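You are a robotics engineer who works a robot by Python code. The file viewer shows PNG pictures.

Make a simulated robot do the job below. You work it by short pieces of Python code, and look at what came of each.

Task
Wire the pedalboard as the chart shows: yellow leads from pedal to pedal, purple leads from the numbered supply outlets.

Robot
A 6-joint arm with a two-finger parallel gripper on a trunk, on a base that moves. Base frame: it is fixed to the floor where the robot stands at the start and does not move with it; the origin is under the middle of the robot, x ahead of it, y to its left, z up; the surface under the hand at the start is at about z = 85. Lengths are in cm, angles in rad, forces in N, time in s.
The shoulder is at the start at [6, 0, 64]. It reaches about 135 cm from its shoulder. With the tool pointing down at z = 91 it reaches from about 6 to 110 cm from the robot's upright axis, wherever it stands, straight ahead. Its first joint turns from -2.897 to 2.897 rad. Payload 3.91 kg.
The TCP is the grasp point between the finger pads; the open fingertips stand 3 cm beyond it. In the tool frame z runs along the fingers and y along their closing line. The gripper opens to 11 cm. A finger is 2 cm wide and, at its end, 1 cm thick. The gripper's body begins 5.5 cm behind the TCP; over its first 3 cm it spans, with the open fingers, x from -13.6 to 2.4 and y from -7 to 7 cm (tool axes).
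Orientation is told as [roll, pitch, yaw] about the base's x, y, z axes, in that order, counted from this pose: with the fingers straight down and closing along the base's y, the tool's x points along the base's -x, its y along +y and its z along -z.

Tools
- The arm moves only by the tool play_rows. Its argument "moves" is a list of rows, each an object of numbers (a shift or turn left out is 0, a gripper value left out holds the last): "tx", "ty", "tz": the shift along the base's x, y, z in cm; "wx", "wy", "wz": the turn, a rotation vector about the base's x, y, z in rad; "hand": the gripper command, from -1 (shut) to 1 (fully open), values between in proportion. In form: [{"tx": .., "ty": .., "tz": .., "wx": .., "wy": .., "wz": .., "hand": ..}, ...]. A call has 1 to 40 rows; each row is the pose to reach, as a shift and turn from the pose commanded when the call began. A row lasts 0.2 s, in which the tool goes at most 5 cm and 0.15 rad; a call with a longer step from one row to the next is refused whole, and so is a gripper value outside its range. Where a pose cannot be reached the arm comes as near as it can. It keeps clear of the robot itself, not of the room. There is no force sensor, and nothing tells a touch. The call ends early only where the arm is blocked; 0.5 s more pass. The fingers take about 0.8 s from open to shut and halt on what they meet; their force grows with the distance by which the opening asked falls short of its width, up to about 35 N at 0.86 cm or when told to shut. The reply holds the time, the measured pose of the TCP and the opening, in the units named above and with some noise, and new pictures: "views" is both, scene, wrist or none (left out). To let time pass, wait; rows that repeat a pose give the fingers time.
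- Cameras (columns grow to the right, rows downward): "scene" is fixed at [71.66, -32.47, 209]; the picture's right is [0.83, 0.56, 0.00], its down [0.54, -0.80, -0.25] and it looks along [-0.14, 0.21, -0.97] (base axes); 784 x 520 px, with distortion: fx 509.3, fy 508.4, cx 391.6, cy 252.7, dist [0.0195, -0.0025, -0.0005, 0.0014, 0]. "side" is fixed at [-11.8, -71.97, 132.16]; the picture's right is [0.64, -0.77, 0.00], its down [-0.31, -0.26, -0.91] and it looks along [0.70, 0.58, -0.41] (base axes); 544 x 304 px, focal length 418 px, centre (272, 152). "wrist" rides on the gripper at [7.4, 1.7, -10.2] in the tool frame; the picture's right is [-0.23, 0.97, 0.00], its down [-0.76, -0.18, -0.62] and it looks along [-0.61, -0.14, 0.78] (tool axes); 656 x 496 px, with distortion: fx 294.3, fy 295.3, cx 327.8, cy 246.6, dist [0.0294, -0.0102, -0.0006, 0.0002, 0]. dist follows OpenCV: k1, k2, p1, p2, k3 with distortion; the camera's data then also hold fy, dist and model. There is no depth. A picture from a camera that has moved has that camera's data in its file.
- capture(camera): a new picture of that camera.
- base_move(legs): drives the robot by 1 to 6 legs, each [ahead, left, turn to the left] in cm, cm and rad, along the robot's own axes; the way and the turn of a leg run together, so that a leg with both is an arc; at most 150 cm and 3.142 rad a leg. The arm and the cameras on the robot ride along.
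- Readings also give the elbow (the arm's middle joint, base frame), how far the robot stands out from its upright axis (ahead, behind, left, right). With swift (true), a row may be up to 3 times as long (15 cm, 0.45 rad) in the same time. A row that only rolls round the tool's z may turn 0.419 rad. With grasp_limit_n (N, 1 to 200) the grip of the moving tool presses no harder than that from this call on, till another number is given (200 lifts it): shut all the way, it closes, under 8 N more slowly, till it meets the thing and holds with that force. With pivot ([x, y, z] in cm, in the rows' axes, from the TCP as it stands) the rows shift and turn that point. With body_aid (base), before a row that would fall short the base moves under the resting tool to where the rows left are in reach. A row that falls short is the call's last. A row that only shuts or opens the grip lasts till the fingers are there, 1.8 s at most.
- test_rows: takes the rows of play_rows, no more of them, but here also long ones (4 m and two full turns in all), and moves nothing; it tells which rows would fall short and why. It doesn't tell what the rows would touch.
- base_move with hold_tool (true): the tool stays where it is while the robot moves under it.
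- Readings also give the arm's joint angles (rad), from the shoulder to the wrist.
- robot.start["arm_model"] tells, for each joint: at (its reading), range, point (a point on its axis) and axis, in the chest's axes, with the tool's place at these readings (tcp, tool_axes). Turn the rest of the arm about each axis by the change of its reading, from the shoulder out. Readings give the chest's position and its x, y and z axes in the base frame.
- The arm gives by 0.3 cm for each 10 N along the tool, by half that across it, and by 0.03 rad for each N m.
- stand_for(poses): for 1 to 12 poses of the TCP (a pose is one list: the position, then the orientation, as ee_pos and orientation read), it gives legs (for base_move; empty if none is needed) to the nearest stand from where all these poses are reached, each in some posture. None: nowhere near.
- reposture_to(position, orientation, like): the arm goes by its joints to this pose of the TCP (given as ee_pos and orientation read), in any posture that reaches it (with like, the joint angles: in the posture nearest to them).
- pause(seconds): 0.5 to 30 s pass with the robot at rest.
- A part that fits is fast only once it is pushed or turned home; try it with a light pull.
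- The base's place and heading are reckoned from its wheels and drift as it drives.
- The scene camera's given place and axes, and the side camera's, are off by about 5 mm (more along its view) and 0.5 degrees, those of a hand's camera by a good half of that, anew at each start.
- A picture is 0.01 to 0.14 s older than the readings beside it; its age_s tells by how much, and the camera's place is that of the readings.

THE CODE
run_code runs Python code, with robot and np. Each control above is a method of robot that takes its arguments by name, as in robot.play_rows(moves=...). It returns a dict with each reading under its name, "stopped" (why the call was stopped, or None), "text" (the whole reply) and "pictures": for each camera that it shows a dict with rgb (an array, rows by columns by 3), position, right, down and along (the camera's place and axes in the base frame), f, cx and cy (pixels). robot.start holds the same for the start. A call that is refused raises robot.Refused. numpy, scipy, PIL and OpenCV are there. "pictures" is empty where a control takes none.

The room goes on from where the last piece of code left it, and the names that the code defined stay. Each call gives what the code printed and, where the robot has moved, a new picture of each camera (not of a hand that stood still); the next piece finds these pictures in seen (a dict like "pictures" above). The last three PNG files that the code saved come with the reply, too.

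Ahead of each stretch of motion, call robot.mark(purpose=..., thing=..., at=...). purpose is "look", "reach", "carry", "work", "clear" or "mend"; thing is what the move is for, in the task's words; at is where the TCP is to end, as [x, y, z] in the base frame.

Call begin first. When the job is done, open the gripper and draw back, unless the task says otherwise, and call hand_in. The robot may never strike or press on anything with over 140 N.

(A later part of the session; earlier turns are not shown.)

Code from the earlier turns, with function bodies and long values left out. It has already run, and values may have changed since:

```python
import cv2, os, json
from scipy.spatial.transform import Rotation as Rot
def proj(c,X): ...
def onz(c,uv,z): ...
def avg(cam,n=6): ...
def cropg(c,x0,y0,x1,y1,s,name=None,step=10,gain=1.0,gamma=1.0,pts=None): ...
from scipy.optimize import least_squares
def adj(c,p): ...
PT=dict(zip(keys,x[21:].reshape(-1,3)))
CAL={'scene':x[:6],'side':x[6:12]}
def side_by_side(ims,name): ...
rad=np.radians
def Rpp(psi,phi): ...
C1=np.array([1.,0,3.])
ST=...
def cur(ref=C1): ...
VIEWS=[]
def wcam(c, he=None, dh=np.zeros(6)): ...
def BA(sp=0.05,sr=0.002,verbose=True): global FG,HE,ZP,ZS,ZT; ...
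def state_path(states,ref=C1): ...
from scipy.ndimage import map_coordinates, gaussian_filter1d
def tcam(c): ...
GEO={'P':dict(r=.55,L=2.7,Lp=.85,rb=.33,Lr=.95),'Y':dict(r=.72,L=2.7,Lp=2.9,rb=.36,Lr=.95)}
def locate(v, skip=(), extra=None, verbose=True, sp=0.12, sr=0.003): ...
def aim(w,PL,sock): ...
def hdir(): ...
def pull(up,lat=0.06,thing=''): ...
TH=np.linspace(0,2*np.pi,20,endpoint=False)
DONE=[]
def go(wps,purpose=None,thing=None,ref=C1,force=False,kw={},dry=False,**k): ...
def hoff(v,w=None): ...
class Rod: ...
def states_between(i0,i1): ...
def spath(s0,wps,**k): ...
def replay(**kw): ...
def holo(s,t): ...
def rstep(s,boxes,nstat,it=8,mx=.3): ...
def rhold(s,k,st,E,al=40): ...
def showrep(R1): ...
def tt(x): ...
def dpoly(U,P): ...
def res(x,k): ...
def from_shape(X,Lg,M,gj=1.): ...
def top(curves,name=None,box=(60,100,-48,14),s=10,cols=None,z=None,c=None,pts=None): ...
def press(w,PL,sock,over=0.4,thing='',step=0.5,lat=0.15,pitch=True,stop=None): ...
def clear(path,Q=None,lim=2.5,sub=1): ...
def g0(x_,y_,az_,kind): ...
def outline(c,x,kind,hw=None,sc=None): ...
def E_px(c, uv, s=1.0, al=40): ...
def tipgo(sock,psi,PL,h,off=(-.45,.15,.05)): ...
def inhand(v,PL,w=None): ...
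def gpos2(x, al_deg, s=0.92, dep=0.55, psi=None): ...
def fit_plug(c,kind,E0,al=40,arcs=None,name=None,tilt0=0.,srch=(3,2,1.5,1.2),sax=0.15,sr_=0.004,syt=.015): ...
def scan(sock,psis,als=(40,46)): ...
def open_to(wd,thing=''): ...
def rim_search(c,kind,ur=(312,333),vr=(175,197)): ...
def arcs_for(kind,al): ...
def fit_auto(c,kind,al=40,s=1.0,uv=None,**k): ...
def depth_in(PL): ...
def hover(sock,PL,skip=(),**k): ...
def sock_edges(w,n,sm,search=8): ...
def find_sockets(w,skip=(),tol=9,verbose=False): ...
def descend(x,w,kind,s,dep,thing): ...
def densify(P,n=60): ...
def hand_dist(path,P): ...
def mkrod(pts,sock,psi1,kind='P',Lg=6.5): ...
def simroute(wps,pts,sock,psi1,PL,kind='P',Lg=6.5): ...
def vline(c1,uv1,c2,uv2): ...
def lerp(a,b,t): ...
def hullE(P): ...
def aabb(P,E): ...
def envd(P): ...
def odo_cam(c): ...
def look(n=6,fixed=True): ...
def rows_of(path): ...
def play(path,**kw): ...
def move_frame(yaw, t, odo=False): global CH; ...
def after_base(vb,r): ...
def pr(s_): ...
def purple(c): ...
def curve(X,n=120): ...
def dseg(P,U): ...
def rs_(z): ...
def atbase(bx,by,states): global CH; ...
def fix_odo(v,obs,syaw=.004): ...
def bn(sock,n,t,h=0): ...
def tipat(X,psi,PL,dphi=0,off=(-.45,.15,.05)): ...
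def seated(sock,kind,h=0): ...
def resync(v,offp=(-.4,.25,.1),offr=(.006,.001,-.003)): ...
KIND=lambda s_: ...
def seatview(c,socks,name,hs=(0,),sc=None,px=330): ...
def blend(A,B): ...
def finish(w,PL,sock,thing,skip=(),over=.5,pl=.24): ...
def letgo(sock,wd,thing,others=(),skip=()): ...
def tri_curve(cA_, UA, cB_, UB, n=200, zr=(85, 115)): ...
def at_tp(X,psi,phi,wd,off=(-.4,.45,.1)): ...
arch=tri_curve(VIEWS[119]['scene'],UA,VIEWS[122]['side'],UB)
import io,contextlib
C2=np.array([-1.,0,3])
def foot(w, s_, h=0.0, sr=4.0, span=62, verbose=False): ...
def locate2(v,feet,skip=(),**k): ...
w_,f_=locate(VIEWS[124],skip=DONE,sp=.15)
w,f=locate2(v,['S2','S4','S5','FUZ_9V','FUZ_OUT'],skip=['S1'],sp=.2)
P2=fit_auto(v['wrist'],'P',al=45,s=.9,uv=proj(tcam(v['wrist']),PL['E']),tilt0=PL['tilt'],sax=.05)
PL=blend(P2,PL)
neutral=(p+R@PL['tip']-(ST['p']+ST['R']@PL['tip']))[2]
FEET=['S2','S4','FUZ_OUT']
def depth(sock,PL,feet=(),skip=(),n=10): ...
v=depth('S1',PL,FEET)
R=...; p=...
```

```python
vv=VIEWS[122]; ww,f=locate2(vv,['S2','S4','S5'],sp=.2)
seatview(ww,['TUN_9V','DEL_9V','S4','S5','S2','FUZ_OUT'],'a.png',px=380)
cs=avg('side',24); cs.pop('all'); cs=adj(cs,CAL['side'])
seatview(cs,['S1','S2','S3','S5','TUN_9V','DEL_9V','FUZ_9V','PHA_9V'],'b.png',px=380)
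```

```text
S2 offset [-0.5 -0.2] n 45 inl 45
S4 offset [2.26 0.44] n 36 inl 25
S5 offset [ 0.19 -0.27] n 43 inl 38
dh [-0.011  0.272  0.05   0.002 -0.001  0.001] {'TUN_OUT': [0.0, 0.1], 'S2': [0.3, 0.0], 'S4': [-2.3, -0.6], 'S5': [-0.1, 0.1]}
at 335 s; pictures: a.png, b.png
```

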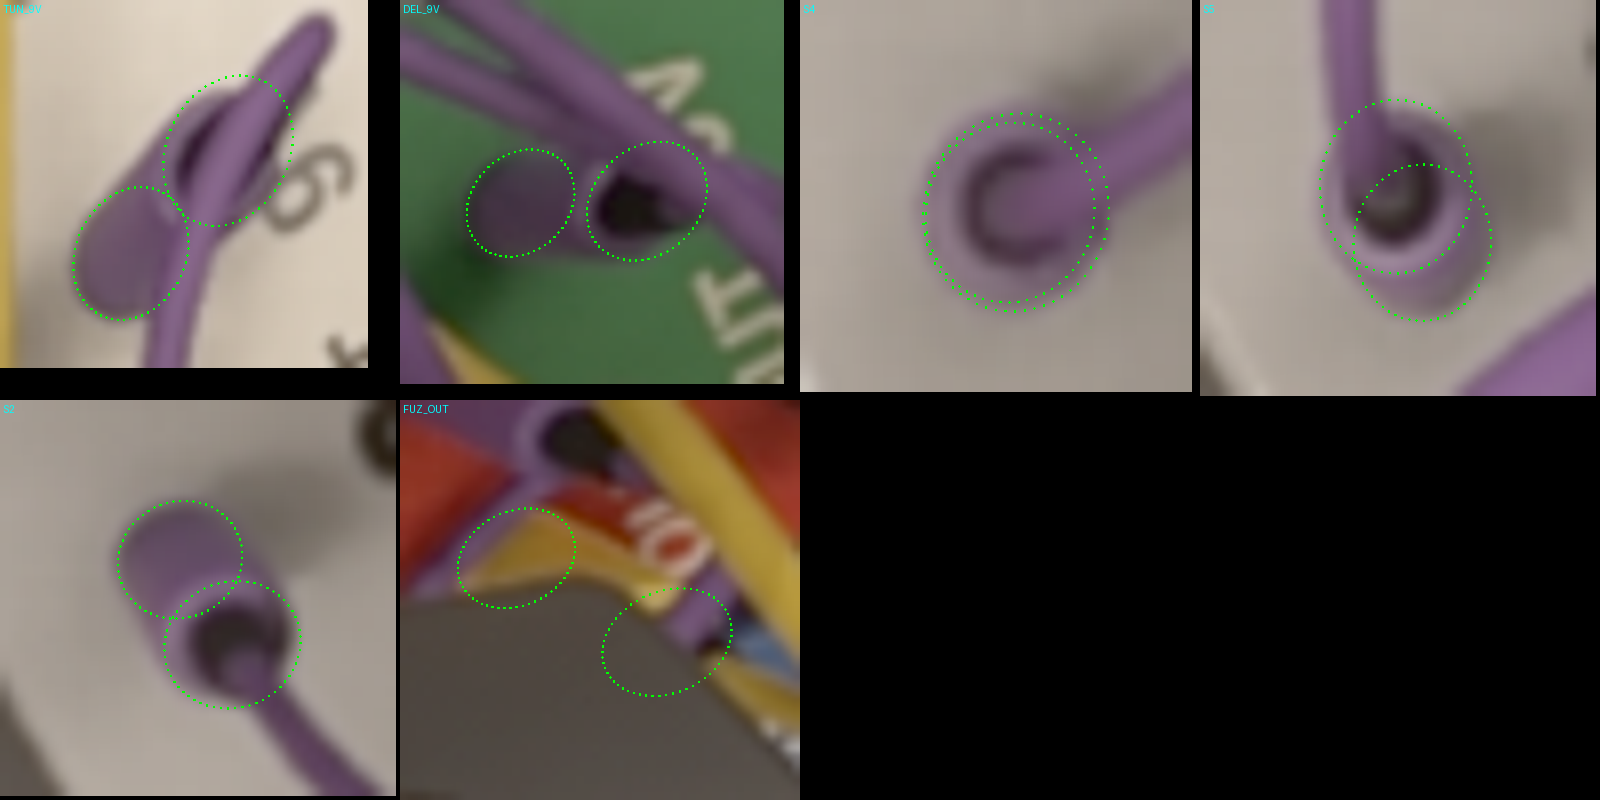

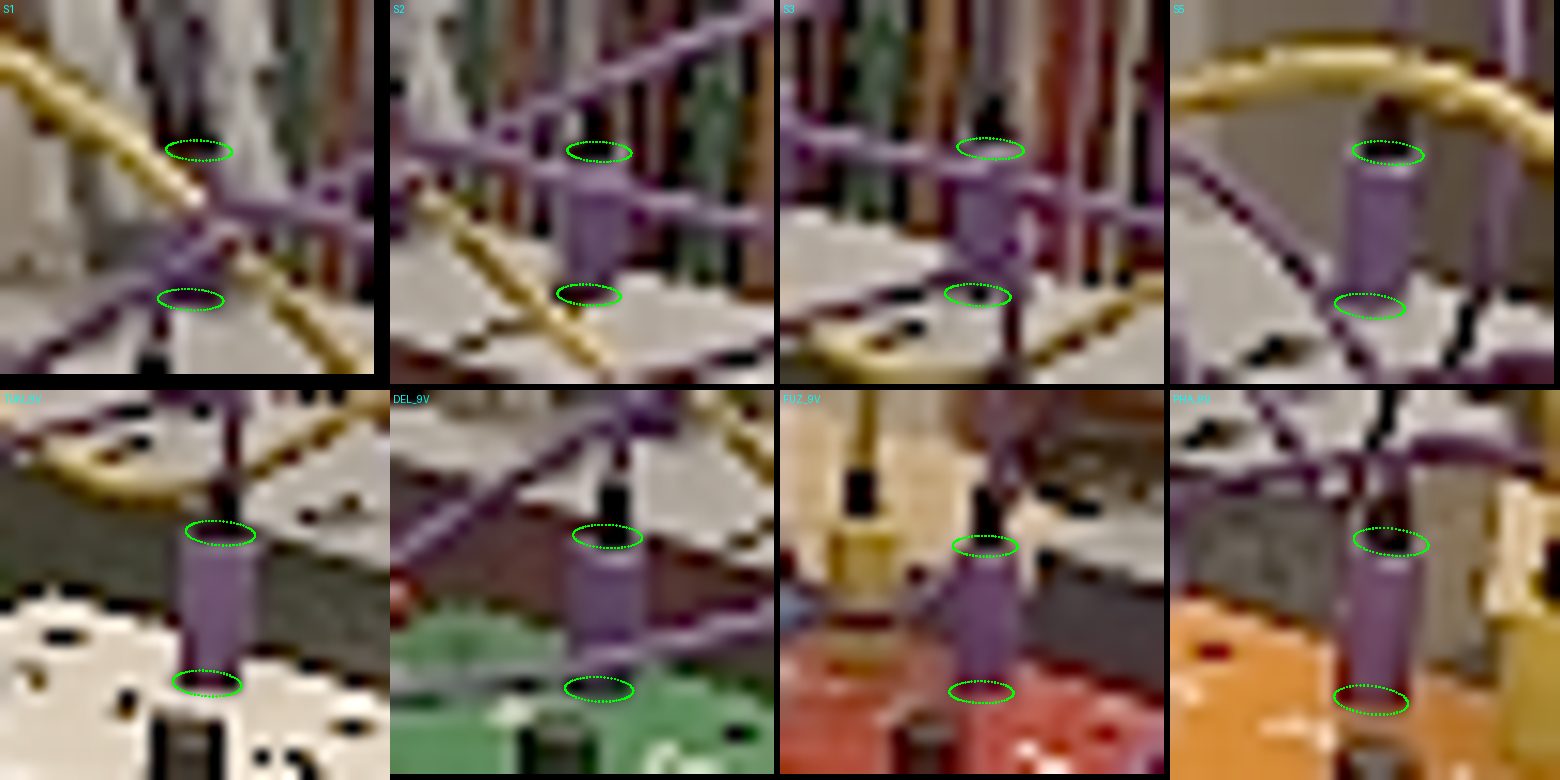

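```python
def firm(PL,extra=.25,rock=1.5,thing='',lat=.2):
    ref=PL['E']+PL['a']*2.7; c=cur(ref); e=c.copy(); e[2]-=extra; e[:3]-=hdir()*extra*lat
    S=[np.r_[e[:4],e[4]+rock,0],np.r_[e[:4],e[4]+rock,0],np.r_[e[:4],e[4]-rock,0],np.r_[e[:4],e[4]-rock,0],e] if rock else [e]
    path=state_path(S,ref); robot.mark(purpose='work',thing=thing,at=[float(t) for t in path[-1][0]]); return play(path)
v0=v
firm(PL,thing='purple lead into outlet 1')
v=depth('S1',PL,FEET)
side_by_side([v0['P']['im'],v['P']['im']],'b.png')
```

```text
t 336.9 ee-cmd [-0.385  0.384  0.753] dR [-0.01   0.005 -0.001] grip 1.05 q [-0.01   0.457  1.319 -0.66   1.885 -0.939]
view 139 camTCP-cmd [-0.256  0.481  0.889] dR [-0.01   0.003  0.001]
n 5 face [-0.01  0.01 -0.14] refit rear 2.55 axis [ 0.016 -0.01 ] low 0.20 hand-cmd [-0.36  0.6   0.96]
at 337 s; pictures: scene, wrist, side, b.png
```

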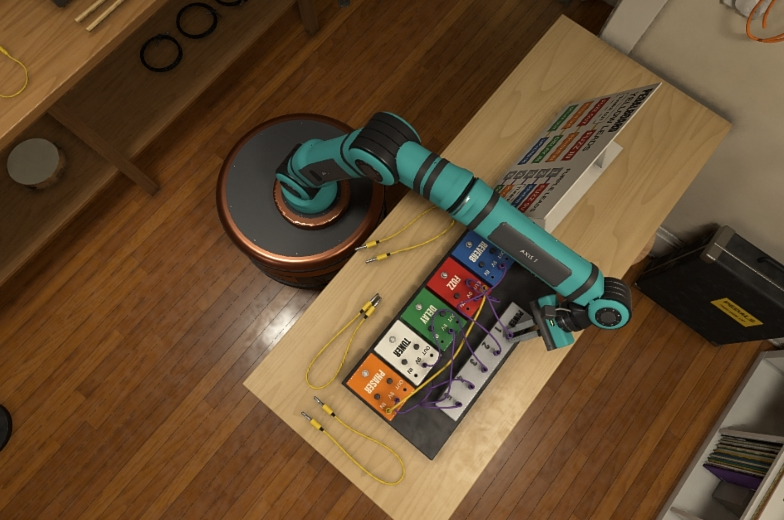

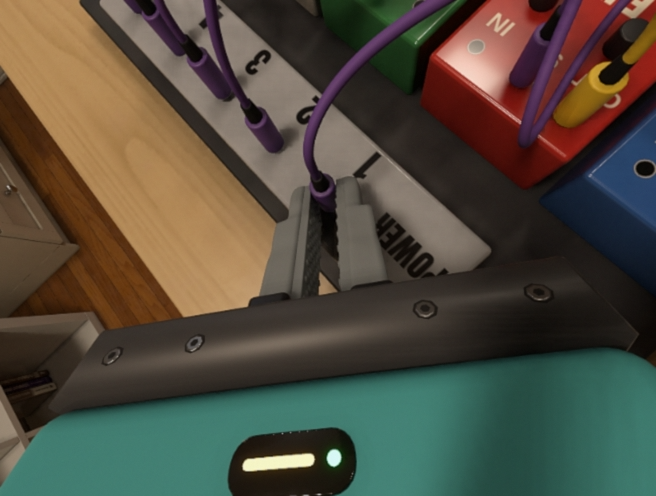

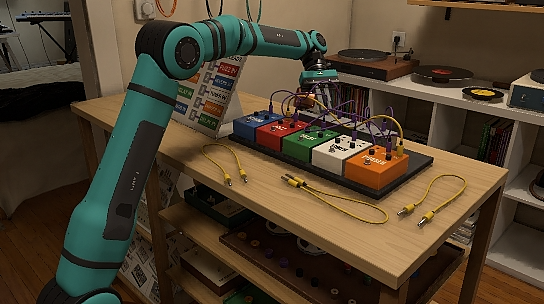

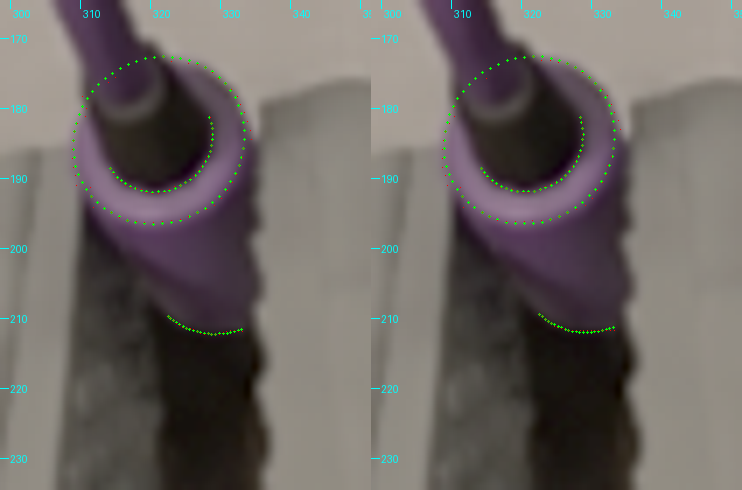

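```python
def rel(va,vb,PL,box=((0,0,656,170),(420,170,656,260))):
    # motion of the held plug's face between two hand pictures, from features on the pedal tops (plane ZP) 
    wa=va.get('w') or wcam(va['wrist']); ga=cv2.cvtColor(va['wrist']['rgb'].astype(np.uint8),cv2.COLOR_RGB2GRAY); gb=cv2.cvtColor(vb['wrist']['rgb'].astype(np.uint8),cv2.COLOR_RGB2GRAY)
    m=np.zeros_like(ga)
    for b in box: m[b[1]:b[3],b[0]:b[2]]=255
    hsv=cv2.cvtColor(va['wrist']['rgb'].astype(np.uint8),cv2.COLOR_RGB2HSV); cab=(((hsv[...,0]>125)&(hsv[...,0]<160)&(hsv[...,1]>50))|((hsv[...,0]>19)&(hsv[...,0]<30)&(hsv[...,1]>150))).astype(np.uint8)
    m[cv2.dilate(cab,np.ones((15,15),np.uint8))>0]=0
    P0=cv2.goodFeaturesToTrack(ga,150,.02,6,mask=m); P1,st,er=cv2.calcOpticalFlowPyrLK(cv2.equalizeHist(ga)*0+ga,gb,P0,None,winSize=(13,13),maxLevel=2)
    P0=P0[st[:,0]==1,0].astype(float); P1=P1[st[:,0]==1,0].astype(float); X=onz(wa,P0,ZP); ok=(X[:,0]>62)&(X[:,0]<92); X=X[ok]; P1=P1[ok]
    p,R=wa['hand']; F=p+R@(PL['E']+PL['a']*2.7)
    def cam(d):
        Rr=Rot.from_rotvec(d[3:]).as_matrix(); c=dict(wa); c['position']=F+d[:3]+Rr@(wa['position']-F)
        for k in('right','down','along'): c[k]=Rr@wa[k]
        return c
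    s=least_squares(lambda d: np.r_[(proj(cam(d),X)-P1).ravel(),d[3:]*5],np.zeros(6),loss='cauchy',f_scale=.3,x_scale=[.1]*3+[.005]*3)
    e=np.abs(s.fun[:-3]); print('moved',s.x[:3].round(3),'turned',s.x[3:].round(4),'pts',len(X),'med err %.2f'%np.median(e)); return s.x
rel(v0,v,PL); vp=v
pull(.89+.25-.3+.2,lat=.17,thing='purple lead in outlet 1, light pull')
v=depth('S1',PL,FEET); rel(vp,v,PL)
```

```text
moved [ 0.007 -0.001 -0.031] turned [-0.001  0.002  0.001] pts 45 med err 0.06
t 337.5 ee-cmd [-0.5    0.19  -0.237] dR [ 0.003  0.002 -0.001] grip 1.05 q [-0.009  0.452  1.318 -0.648  1.883 -0.942]
view 140 camTCP-cmd [-0.356  0.239 -0.109] dR [ 0.006 -0.001  0.   ]
n 3 face [-0.01 -0.01 -0.14] refit rear 2.59 axis [0.014 0.002] low 0.21 hand-cmd [-0.46  0.45 -0.08]
moved [-0.004  0.01  -0.016] turned [ 0.011 -0.    -0.   ] pts 51 med err 0.18
at 337 s; pictures: scene, wrist, side
```

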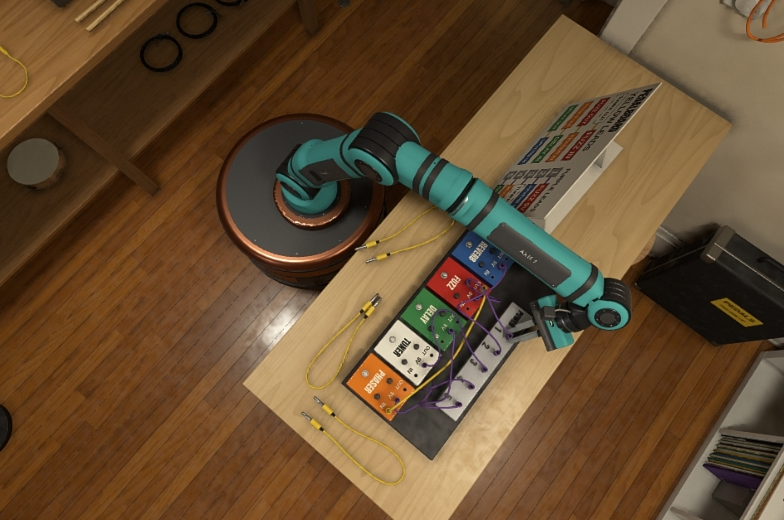

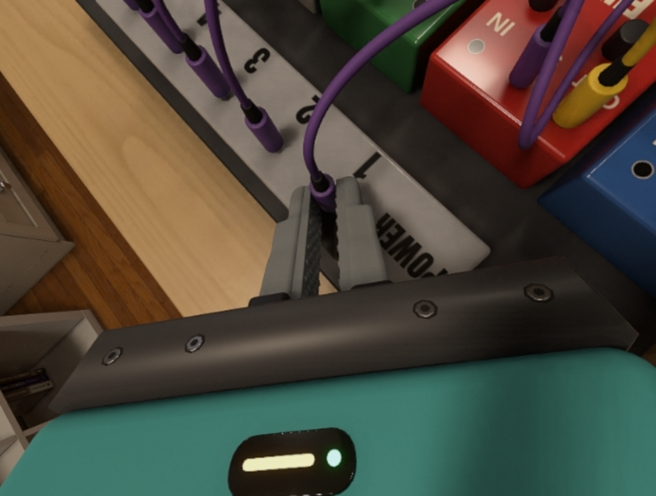

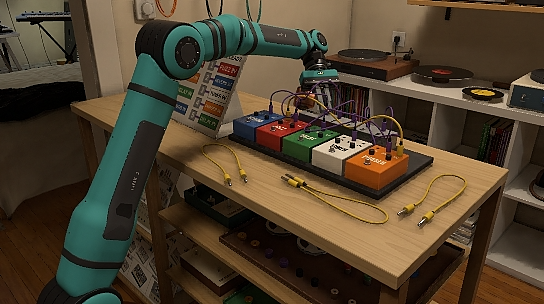

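```python
print('S3 pull'); rel(VIEWS[125],VIEWS[126],PL); print('TUN2 pull'); rel(VIEWS[106],VIEWS[107],PL); print('TUN3 pull'); rel(VIEWS[116],VIEWS[117],PL)
vp=v
c=cur(); c[2]-=.3; c[5]=1.8; path=state_path([c]); robot.mark(purpose='clear',thing='purple plug in outlet 1',at=[float(t) for t in path[-1][0]]); play(path)
v=look(16); w,f=locate2(v,FEET,skip=['S1'],sp=.3,sr=.006); d=rel(vp,v,PL)
foot(w,'S1',verbose=True)
seatview(w,['S1','S2','S3'],'a.png',px=380)
```

```text
S3 pull
moved [-0.003 -0.013  0.113] turned [ 0.015 -0.006 -0.002] pts 76 med err 0.09
TUN2 pull
moved [ 0.007  0.001 -0.011] turned [0.002 0.013 0.001] pts 86 med err 0.05
TUN3 pull
moved [-0.017 -0.004  0.007] turned [0.002 0.015 0.001] pts 90 med err 0.07
t 338.6 ee-cmd [-0.52   0.26   0.033] dR [-0.    -0.003 -0.002] grip 1.75 q [-0.01   0.452  1.321 -0.653  1.881 -0.937]
view 141 camTCP-cmd [-0.27   0.256  0.136] dR [-0.003 -0.004  0.002]
no sockets
S2 offset [-1.44  0.23] n 29 inl 16
S4 offset [1.71 0.75] n 20 inl 9
FUZ_OUT offset [-7.77  1.22] n 18 inl 16
no sockets
moved [-0.012  0.049 -0.011] turned [-0.006 -0.002  0.001] pts 48 med err 0.07
S1 offset [-3.22 -0.94] n 29 inl 13
at 339 s; pictures: scene, wrist, side, a.png
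```

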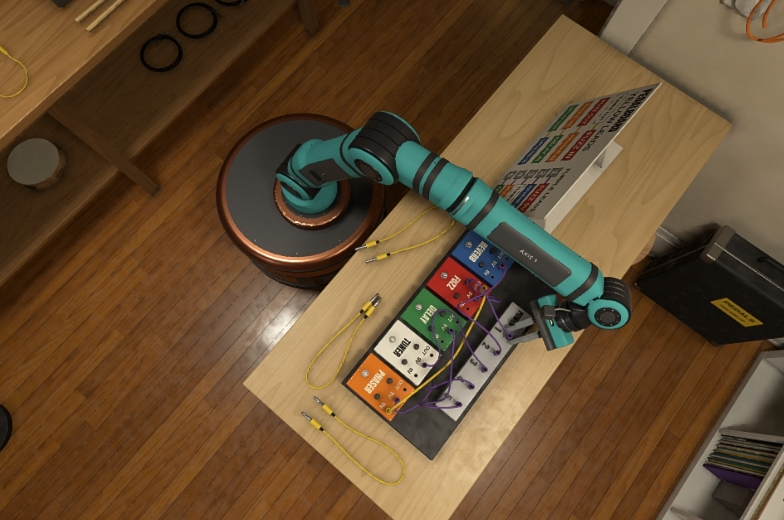

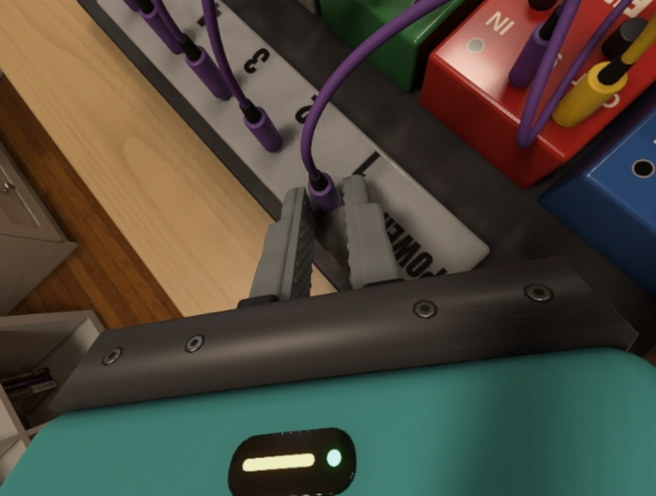

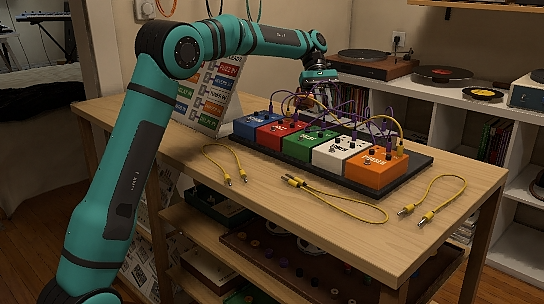

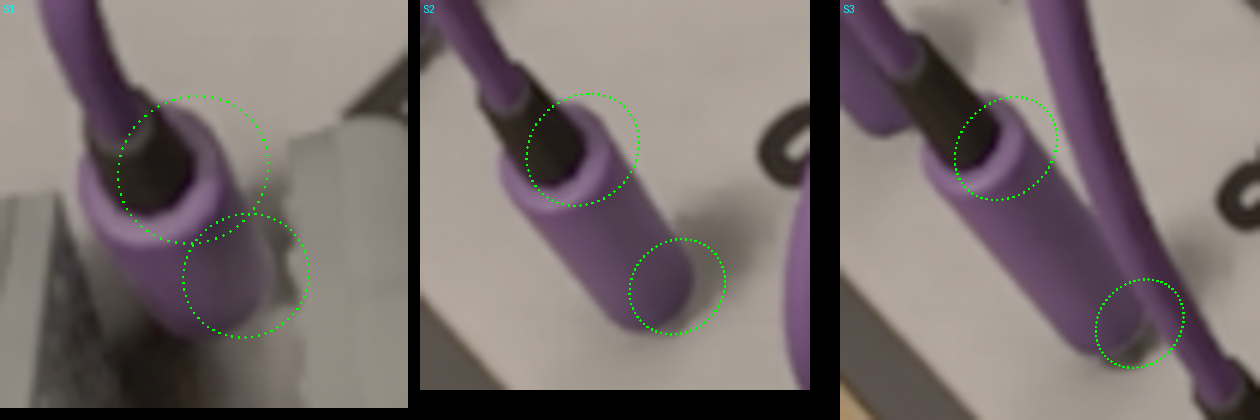

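```python
def carry_w(va,vb,PL):
    d=rel(va,vb,PL); wa=va['w']; p,R=wa['hand']; F=p+R@(PL['E']+PL['a']*2.7); Rr=Rot.from_rotvec(d[3:]).as_matrix()
    c=dict(wa); c['rgb']=vb['wrist']['rgb']; c['position']=F+d[:3]+Rr@(wa['position']-F)
    for k in('right','down','along'): c[k]=Rr@wa[k]
    c['hand']=(F+d[:3]+Rr@(p-F),Rr@R); vb['w']=c; return c
w=carry_w(vp,v,PL)
for s_ in ('S1','S2','S3'): foot(w,s_,verbose=True)
Pq=fit_auto(v['wrist'],'P',al=45,s=.9,uv=(319.5,184.5),tilt0=3,sax=1.)
p,R=w['hand']; print('rear',p+R@Pq['E']-PT['S1'],'before',vp['w']['hand'][0]+vp['w']['hand'][1]@vp['P']['E']-PT['S1'])
seatview(w,['S1','S2','S3'],'a.png',px=380)
```

```text
moved [-0.012  0.049 -0.011] turned [-0.006 -0.002  0.001] pts 48 med err 0.07
S1 offset [-0.96  0.37] n 38 inl 36
S2 offset [-0.95 -0.82] n 45 inl 43
S3 offset [ 1.51 -0.42] n 35 inl 28
E [ 1.425 -0.051  2.046] axial -0.07 tilt 3.1 ytilt -0.5 tip [-1.18  -0.08   4.384] {'front': (22, 0.1), 'rear': (51, 0.19), 'base': (29, 0.11)}
start (319.5, 184.5) corner ahead of rear face 0.97, axis above corner 0.43
rear [-0.012 -0.047  2.623] before [-0.006 -0.036  2.587]
at 339 s; pictures: a.png
```

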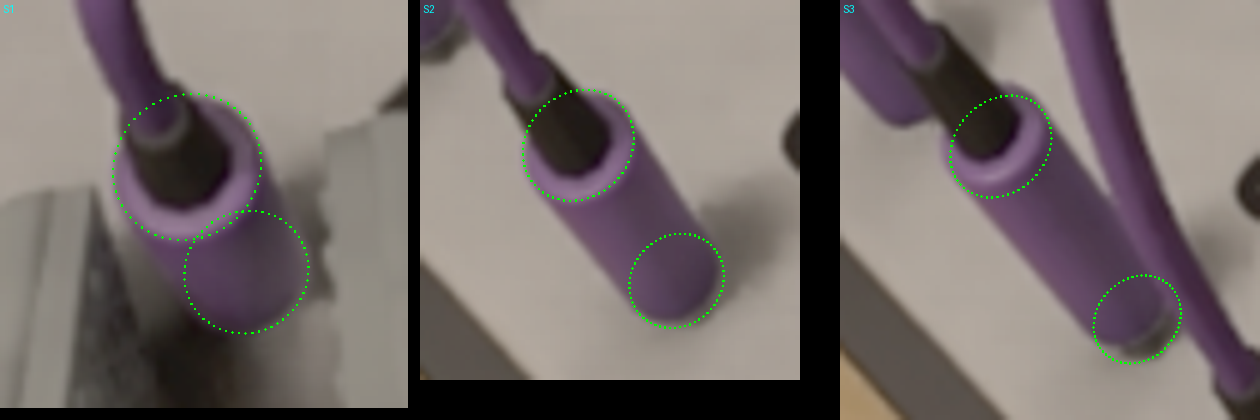

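```python
DONE.append('S1')
offs=np.array([-.40,.52,.2])
c=cur(); tz=ST['R'][:,2]; R3=Rpp(44,45); t3=R3[:,2]; h3=np.array([np.cos(rad(44)),np.sin(rad(44)),0])
G=PT['S3']-h3*.56+[0,0,2.12]-offs
wps=[np.r_[c[:3]-tz*2.5+[.3,-.1,0],51,45,1.8],np.r_[92.2,-8.6,96.8,48,42,1.8],np.r_[92.3,-14.5,97,45,42,1.7],np.r_[G-t3*3.2+[.5,-.5,0],44,44,1.7],np.r_[G-t3*1.8,44,45,1.7]]
path=go(wps,dry=True,vmax=3.); print(hand_dist(path,densify(arch)).round(1))
for p_,R_,s_ in path: print(s_.round(1),clear([(p_+offs,R_,s_)],lim=2))
pr(np.r_[G+offs,44,45,1.7])
```

```text
rows 8 ikerr 0.00 margin [2.744 1.495 1.016 2.222 0.019 2.016] qend [ 0.118  0.509  1.196 -0.627  1.923 -0.965]
{'finger-supply': (0.7, 0), 'finger-plugs': (-0.1, 0), 'fore-chart': (1.5, 0)}
[[ 6.6 11.7  7.8  4.6]
 [ 8.3 12.9  9.2  5.5]
 [10.8 15.1 10.5  6.3]
 [ 9.3 13.1  9.4  4.3]
 [ 7.3 11.   8.9  2.7]
 [ 4.7  8.5  7.7  2.5]
 [ 2.8  6.4  6.   2. ]
 [ 2.1  5.7  4.9  1.5]]
[88.9 -9.3 93.8 51.7 46.4  1.8] {'finger-supply': (0.9, 0), 'finger-plugs': (0.4, 0)}
[90.4 -8.7 95.3 50.4 44.2  1.8] {'finger-plugs': (1.4, 0)}
[92.2 -9.  96.9 47.2 42.   1.8] {}
[ 92.3 -12.   97.   45.8  42.    1.7] {}
[ 92.3 -14.9  97.   44.9  42.    1.7] {}
[ 91.  -17.5  96.5  44.2  42.9   1.7] {'finger-plugs': (1.7, 0)}
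[ 89.3 -18.7  95.6  44.   44.3   1.7] {'finger-plugs': (1.0, 0)}
[ 88.4 -18.8  94.8  44.   45.    1.7] {'finger-supply': (2.0, 0), 'finger-plugs': (-0.0, 0)}
[ 87.1 -19.1  93.8  44.   45.    1.7] q [ 0.12  0.49  1.25 -0.62  1.89 -0.95] marg 0.11 err 0.0 {'body-plugs': 2.8, 'copper-supply': 3.3, 'finger-supply': 0.7, 'finger-plugs': -0.0}
at 339 s; pictures: none, as the robot has not moved
```

```python
wps=[np.r_[c[:3]-tz*2.5+[.3,-.1,0],52,44,1.8],np.r_[92,-8.6,96.6,50,39,1.8],np.r_[92,-14.5,96.6,47,38,1.7],np.r_[G-t3*3.2+[.5,-.5,0],45,42,1.7],np.r_[G-t3*1.8+[.15,-.15,0],44,45,1.7]]
go(wps,'mend','purple plug in outlet 3',vmax=3.)
v=look(12); w,f=locate2(v,['S4','S5'],sp=.25); print('off',hoff(v,w))
seatview(w,['S3','S4','S5','S2'],'a.png',px=380)
```

```text
rows 8 ikerr 0.00 margin [2.742 1.526 1.054 2.223 0.08  2.006] qend [ 0.12   0.512  1.191 -0.628  1.924 -0.967]
{'finger-supply': (0.7, 0), 'finger-plugs': (-0.1, 0), 'fore-chart': (1.5, 0)}
t 341.2 ee-cmd [-0.342  0.266  0.044] dR [-0.001 -0.005  0.   ] grip 1.75 q [ 0.117  0.489  1.216 -0.625  1.916 -0.956]
view 142 camTCP-cmd [-0.339  0.093  0.123] dR [-0.002 -0.004 -0.001]
S4 offset [-0.08 -0.08] n 45 inl 44
S5 offset [-0.26 -0.42] n 45 inl 45
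dh [-0.064  0.296  0.019  0.002  0.001  0.001] {'FUZ_IN': [0.0, 0.0], 'DEL_IN': [0.0, -0.0], 'S4': [-0.1, -0.1], 'S5': [0.0, 0.1]}
off [-0.399  0.389  0.135]
at 341 s; pictures: scene, wrist, side, a.png
```

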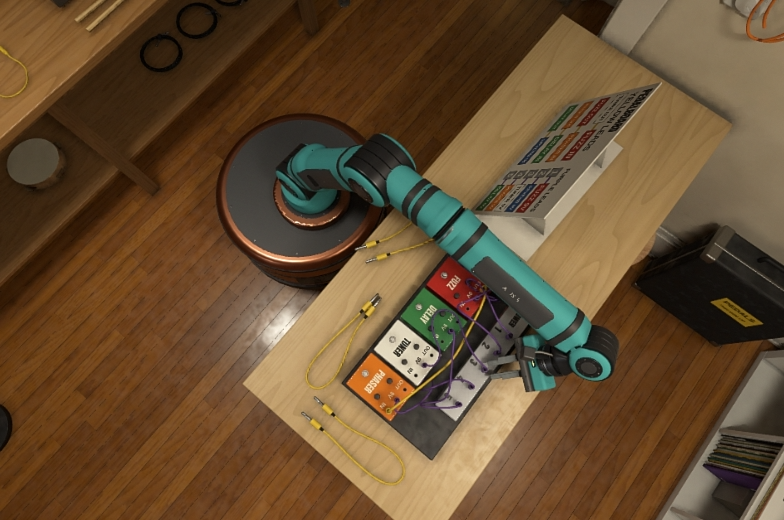

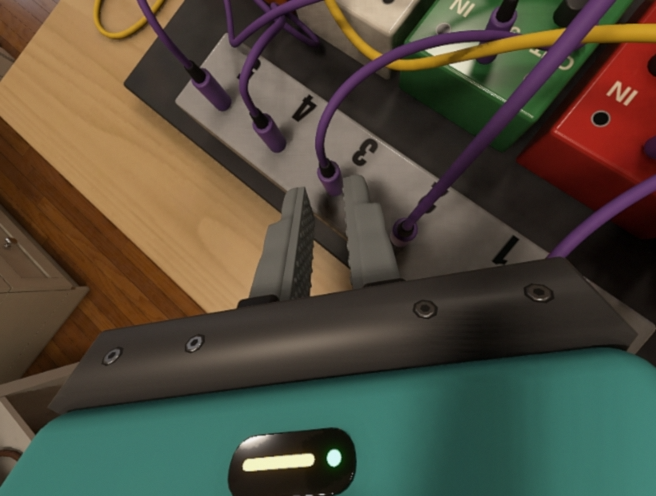

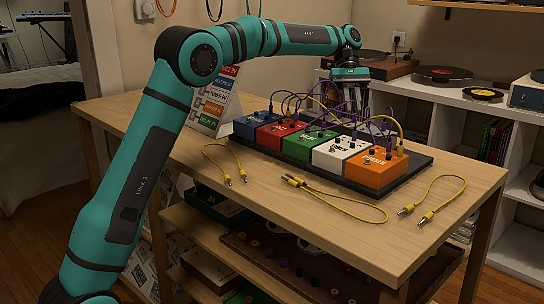

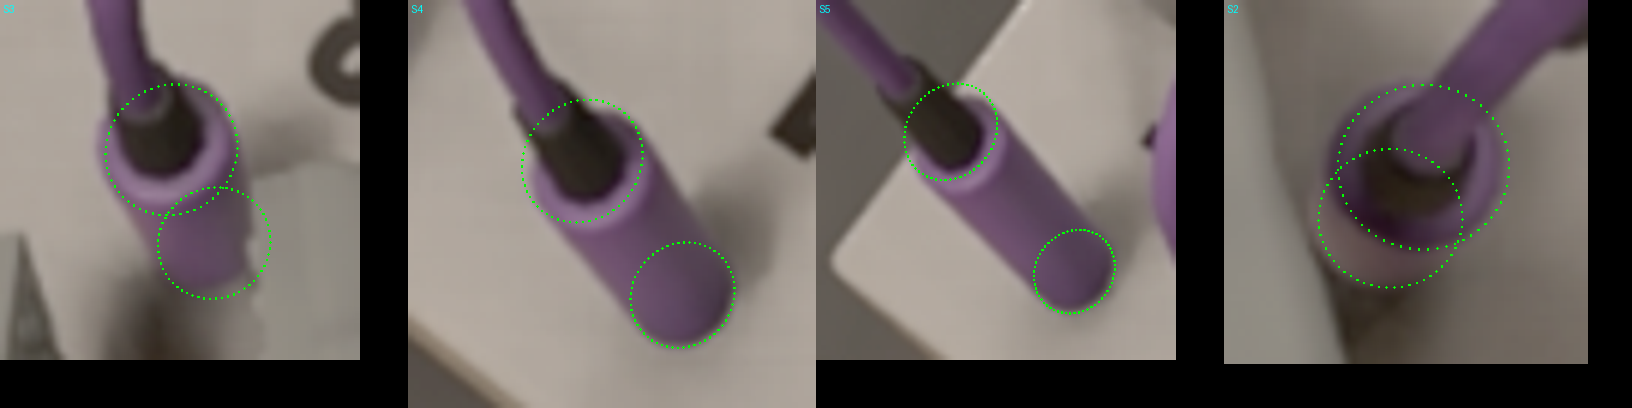

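```python
off=hoff(v,w); tg=PT['S3']-h3*.56+[0,0,2.15]
e=np.r_[tg-off,44,45,1.7]; c=cur()
S=[np.r_[c[:3]+(e[:3]-c[:3])*.55+[-.05,.05,0],44,45,1.7],e,e,np.r_[e[:5],0]]
play(state_path(S))
vg=look(10,False); wg,f=locate2(vg,['S4','S5'],sp=.25); p,R=wg['hand']; hg=p+R@C1-PT['S3']; print('C1',hg)
Pg=fit_auto(vg['wrist'],'P',al=45,s=.75,uv=(321.3,185),tilt0=1,sax=.2); aim(wg,Pg,'S3')
c=cur(); c[2]+=.95; play(state_path([c]))
v=look(12,False); w,f=locate2(v,['S4','S5'],sp=.25)
PL=fit_auto(v['wrist'],'P',al=45,s=depth_in(Pg)[0],uv=proj(tcam(v['wrist']),Pg['E']),tilt0=Pg['tilt'],sax=.1); aim(w,PL,'S3'); rel(vg,v,PL)
side_by_side([Pg['im'],PL['im']],'a.png')
```

```text
t 342.6 ee-cmd [-0.326  0.19   0.032] dR [ 0.002 -0.002 -0.005] grip 1.07 q [ 0.126  0.473  1.264 -0.621  1.888 -0.946]
view 143 camTCP-cmd [-0.291  0.173  0.12 ] dR [-0.002 -0.003 -0.002]
S4 offset [ 1.01 -0.46] n 45 inl 45
S5 offset [ 0.64 -0.66] n 45 inl 45
dh [-0.095  0.233  0.049  0.002  0.001  0.001] {'FUZ_IN': [-0.1, -0.1], 'DEL_OUT': [0.3, 0.1], 'S4': [-0.3, -0.1], 'S5': [0.1, 0.1]}
C1 [-0.389 -0.369  2.178]
E [1.178 0.021 2.116] axial -0.00 tilt 0.9 ytilt -0.7 tip [-1.333 -0.019  4.554] {'front': (22, 0.1), 'rear': (48, 0.22), 'base': (29, 0.08)}
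start (321.3, 185) corner ahead of rear face 0.75, axis above corner 0.51
tip-socket [ 0.027  0.003 -0.57 ] axis [ 0.021  0.003 -1.   ] hand-cmd at tip [-0.378  0.411  0.164]
t 343.4 ee-cmd [-0.306  0.16   0.172] dR [ 0.001 -0.003 -0.004] grip 1.07 q [ 0.126  0.473  1.246 -0.625  1.902 -0.956]
view 144 camTCP-cmd [-0.324  0.217  0.299] dR [-0.001 -0.004 -0.   ]
S4 offset [0.44 0.16] n 45 inl 45
S5 offset [ 0.12 -0.08] n 45 inl 45
dh [-0.008  0.222 -0.014  0.002 -0.     0.001] {'FUZ_IN': [-0.1, -0.0], 'DEL_OUT': [0.2, -0.0], 'TUN_OUT': [0.1, 0.0], 'S4': [-0.2, -0.1], 'S5': [0.0, 0.1]}
E [1.167 0.011 2.132] axial 0.02 tilt 0.8 ytilt -0.1 tip [-1.34   0.002  4.574] {'front': (19, 0.14), 'rear': (47, 0.24), 'base': (29, 0.1)}
start [322.246 186.831] corner ahead of rear face 0.73, axis above corner 0.51
tip-socket [0.072 0.042 0.473] axis [ 0.016  0.008 -1.   ] hand-cmd at tip [-0.312  0.442  0.276]
moved [0.059 0.022 1.052] turned [ 0.    -0.002  0.001] pts 68 med err 0.18
at 343 s; pictures: scene, wrist, side, a.png
```

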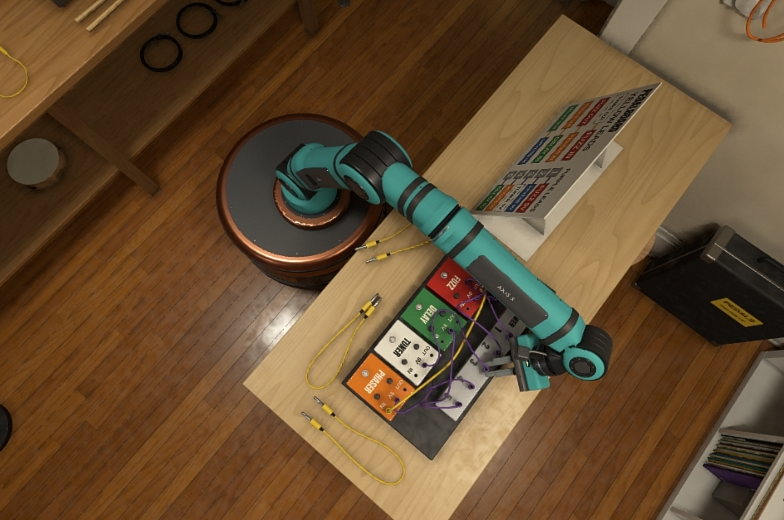

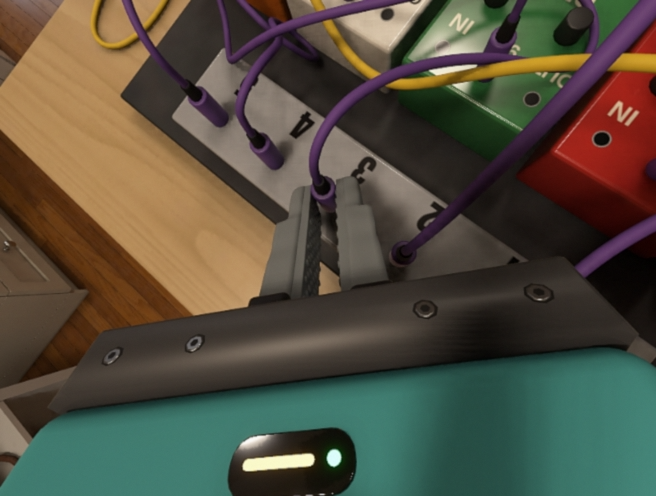

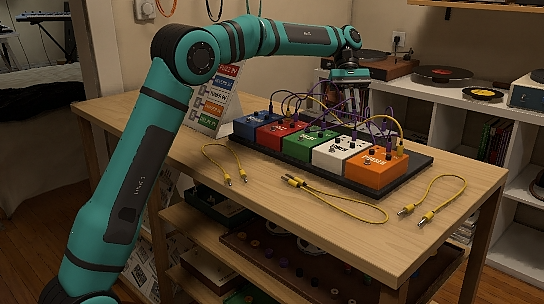

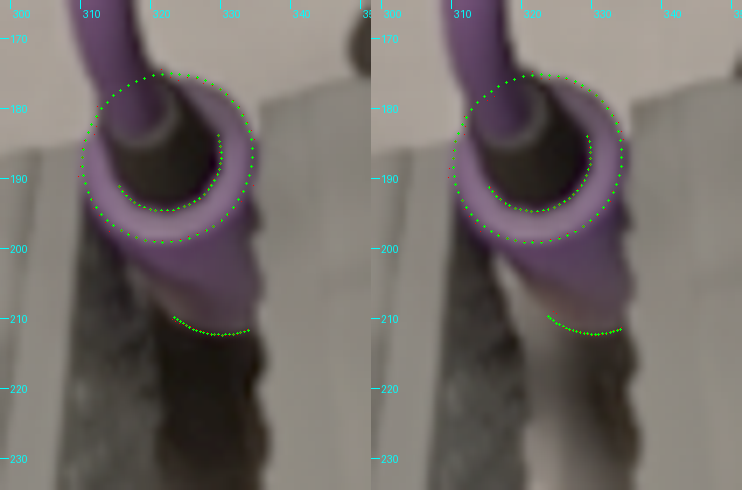

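```python
neutral=.22
press(w,PL,'S3',thing='purple lead into outlet 3',step=.42,over=.8,lat=.2)
v=depth('S3',PL,['S4','S5']); d=rel(vg,v,PL)
```

```text
dphi 1.0 {'finger-supply': (-0.5, 1), 'finger-plugs': (-0.5, 1)}
t 345.0 ee-cmd [-0.21   0.344  0.765] dR [-0.011 -0.001  0.003] grip 1.07 q [ 0.12   0.478  1.271 -0.642  1.89  -0.941]
view 145 camTCP-cmd [-0.17   0.409  0.934] dR [-0.01  -0.002  0.004]
n 5 face [-0.01 -0.01 -0.11] refit rear 2.62 axis [ 0.017 -0.019] low 0.42 hand-cmd [-0.2   0.54  0.97]
moved [ 0.004  0.009 -0.276] turned [-0.025  0.011  0.006] pts 70 med err 0.19
at 345 s; pictures: scene, wrist, side
```

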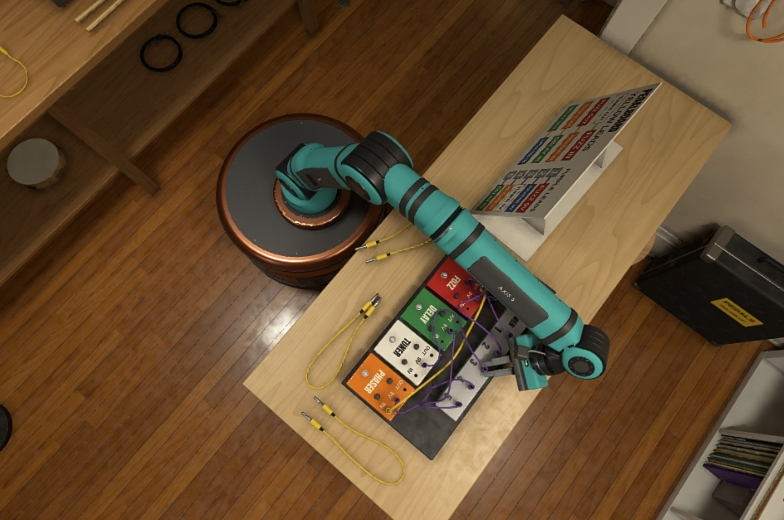

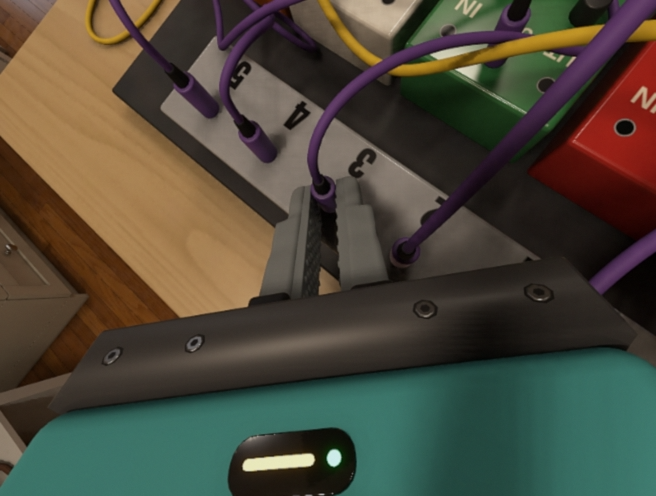

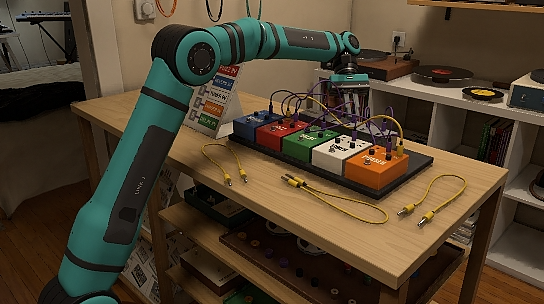

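```python
vp=v
pull(.97,lat=.16,thing='purple lead in outlet 3, light pull')
v=depth('S3',PL,['S4','S5']); d=rel(vp,v,PL)
```

```text
t 345.6 ee-cmd [-0.325  0.183 -0.185] dR [-0.    -0.002 -0.002] grip 1.07 q [ 0.122  0.476  1.269 -0.634  1.89  -0.944]
view 146 camTCP-cmd [-0.391  0.23  -0.147] dR [ 0.    -0.005  0.002]
n 5 face [-0.   -0.01 -0.1 ] refit rear 2.63 axis [ 0.018 -0.007] low 0.44 hand-cmd [-0.32  0.43  0.01]
moved [-0.003 -0.015 -0.02 ] turned [ 0.009  0.002 -0.003] pts 59 med err 0.09
at 346 s; pictures: scene, wrist, side
```

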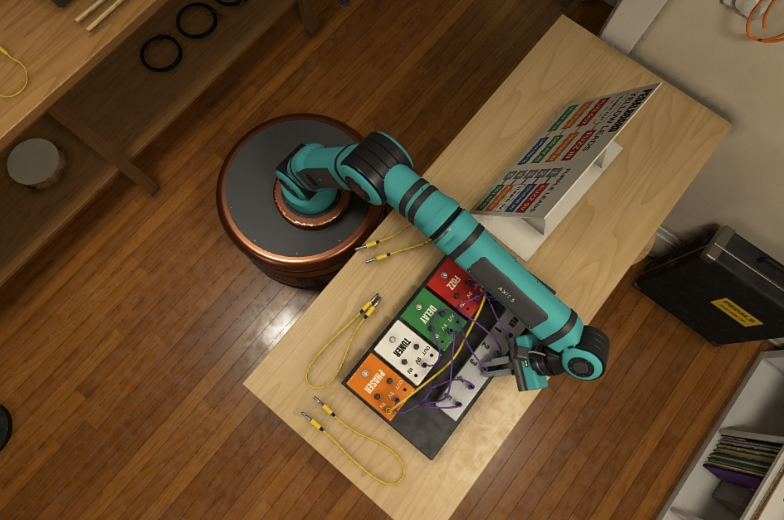

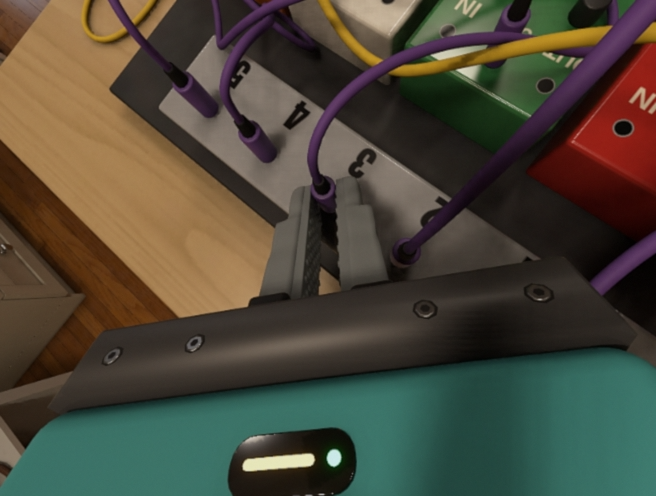

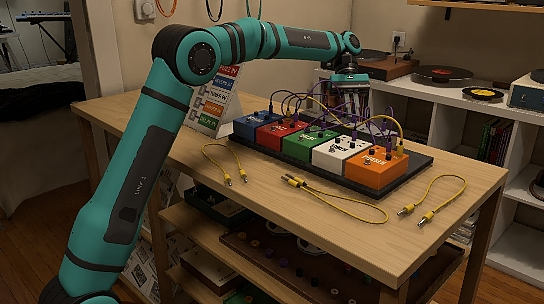

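```python
vp=v
c=cur(); c[2]-=.24; c[5]=1.6; path=state_path([c]); robot.mark(purpose='clear',thing='purple plug in outlet 3',at=[float(t) for t in path[-1][0]]); play(path)
v=look(16); w=carry_w(vp,v,PL)
seatview(w,['S3','S4','S5'],'a.png',px=380)
cs=avg('side',16); cs.pop('all'); cs=adj(cs,CAL['side']); cc=avg('scene',10); cc.pop('all'); cc=adj(cc,CAL['scene'])
cropg(cs,255,65,375,140,12,'b.png',gamma=.75,step=5)
cropg(cc,420,260,520,380,10,'c.png',gamma=.8,step=5)
```

```text
t 346.4 ee-cmd [-0.385  0.323  0.115] dR [ 0.003 -0.006  0.   ] grip 1.55 q [ 0.122  0.475  1.272 -0.632  1.888 -0.942]
view 147 camTCP-cmd [-0.315  0.272  0.12 ] dR [ 0.001 -0.006  0.001]
moved [-0.06   0.079 -0.074] turned [ 0.002 -0.003  0.001] pts 64 med err 0.09
at 346 s; pictures: scene, wrist, side, a.png, b.png, c.png
```

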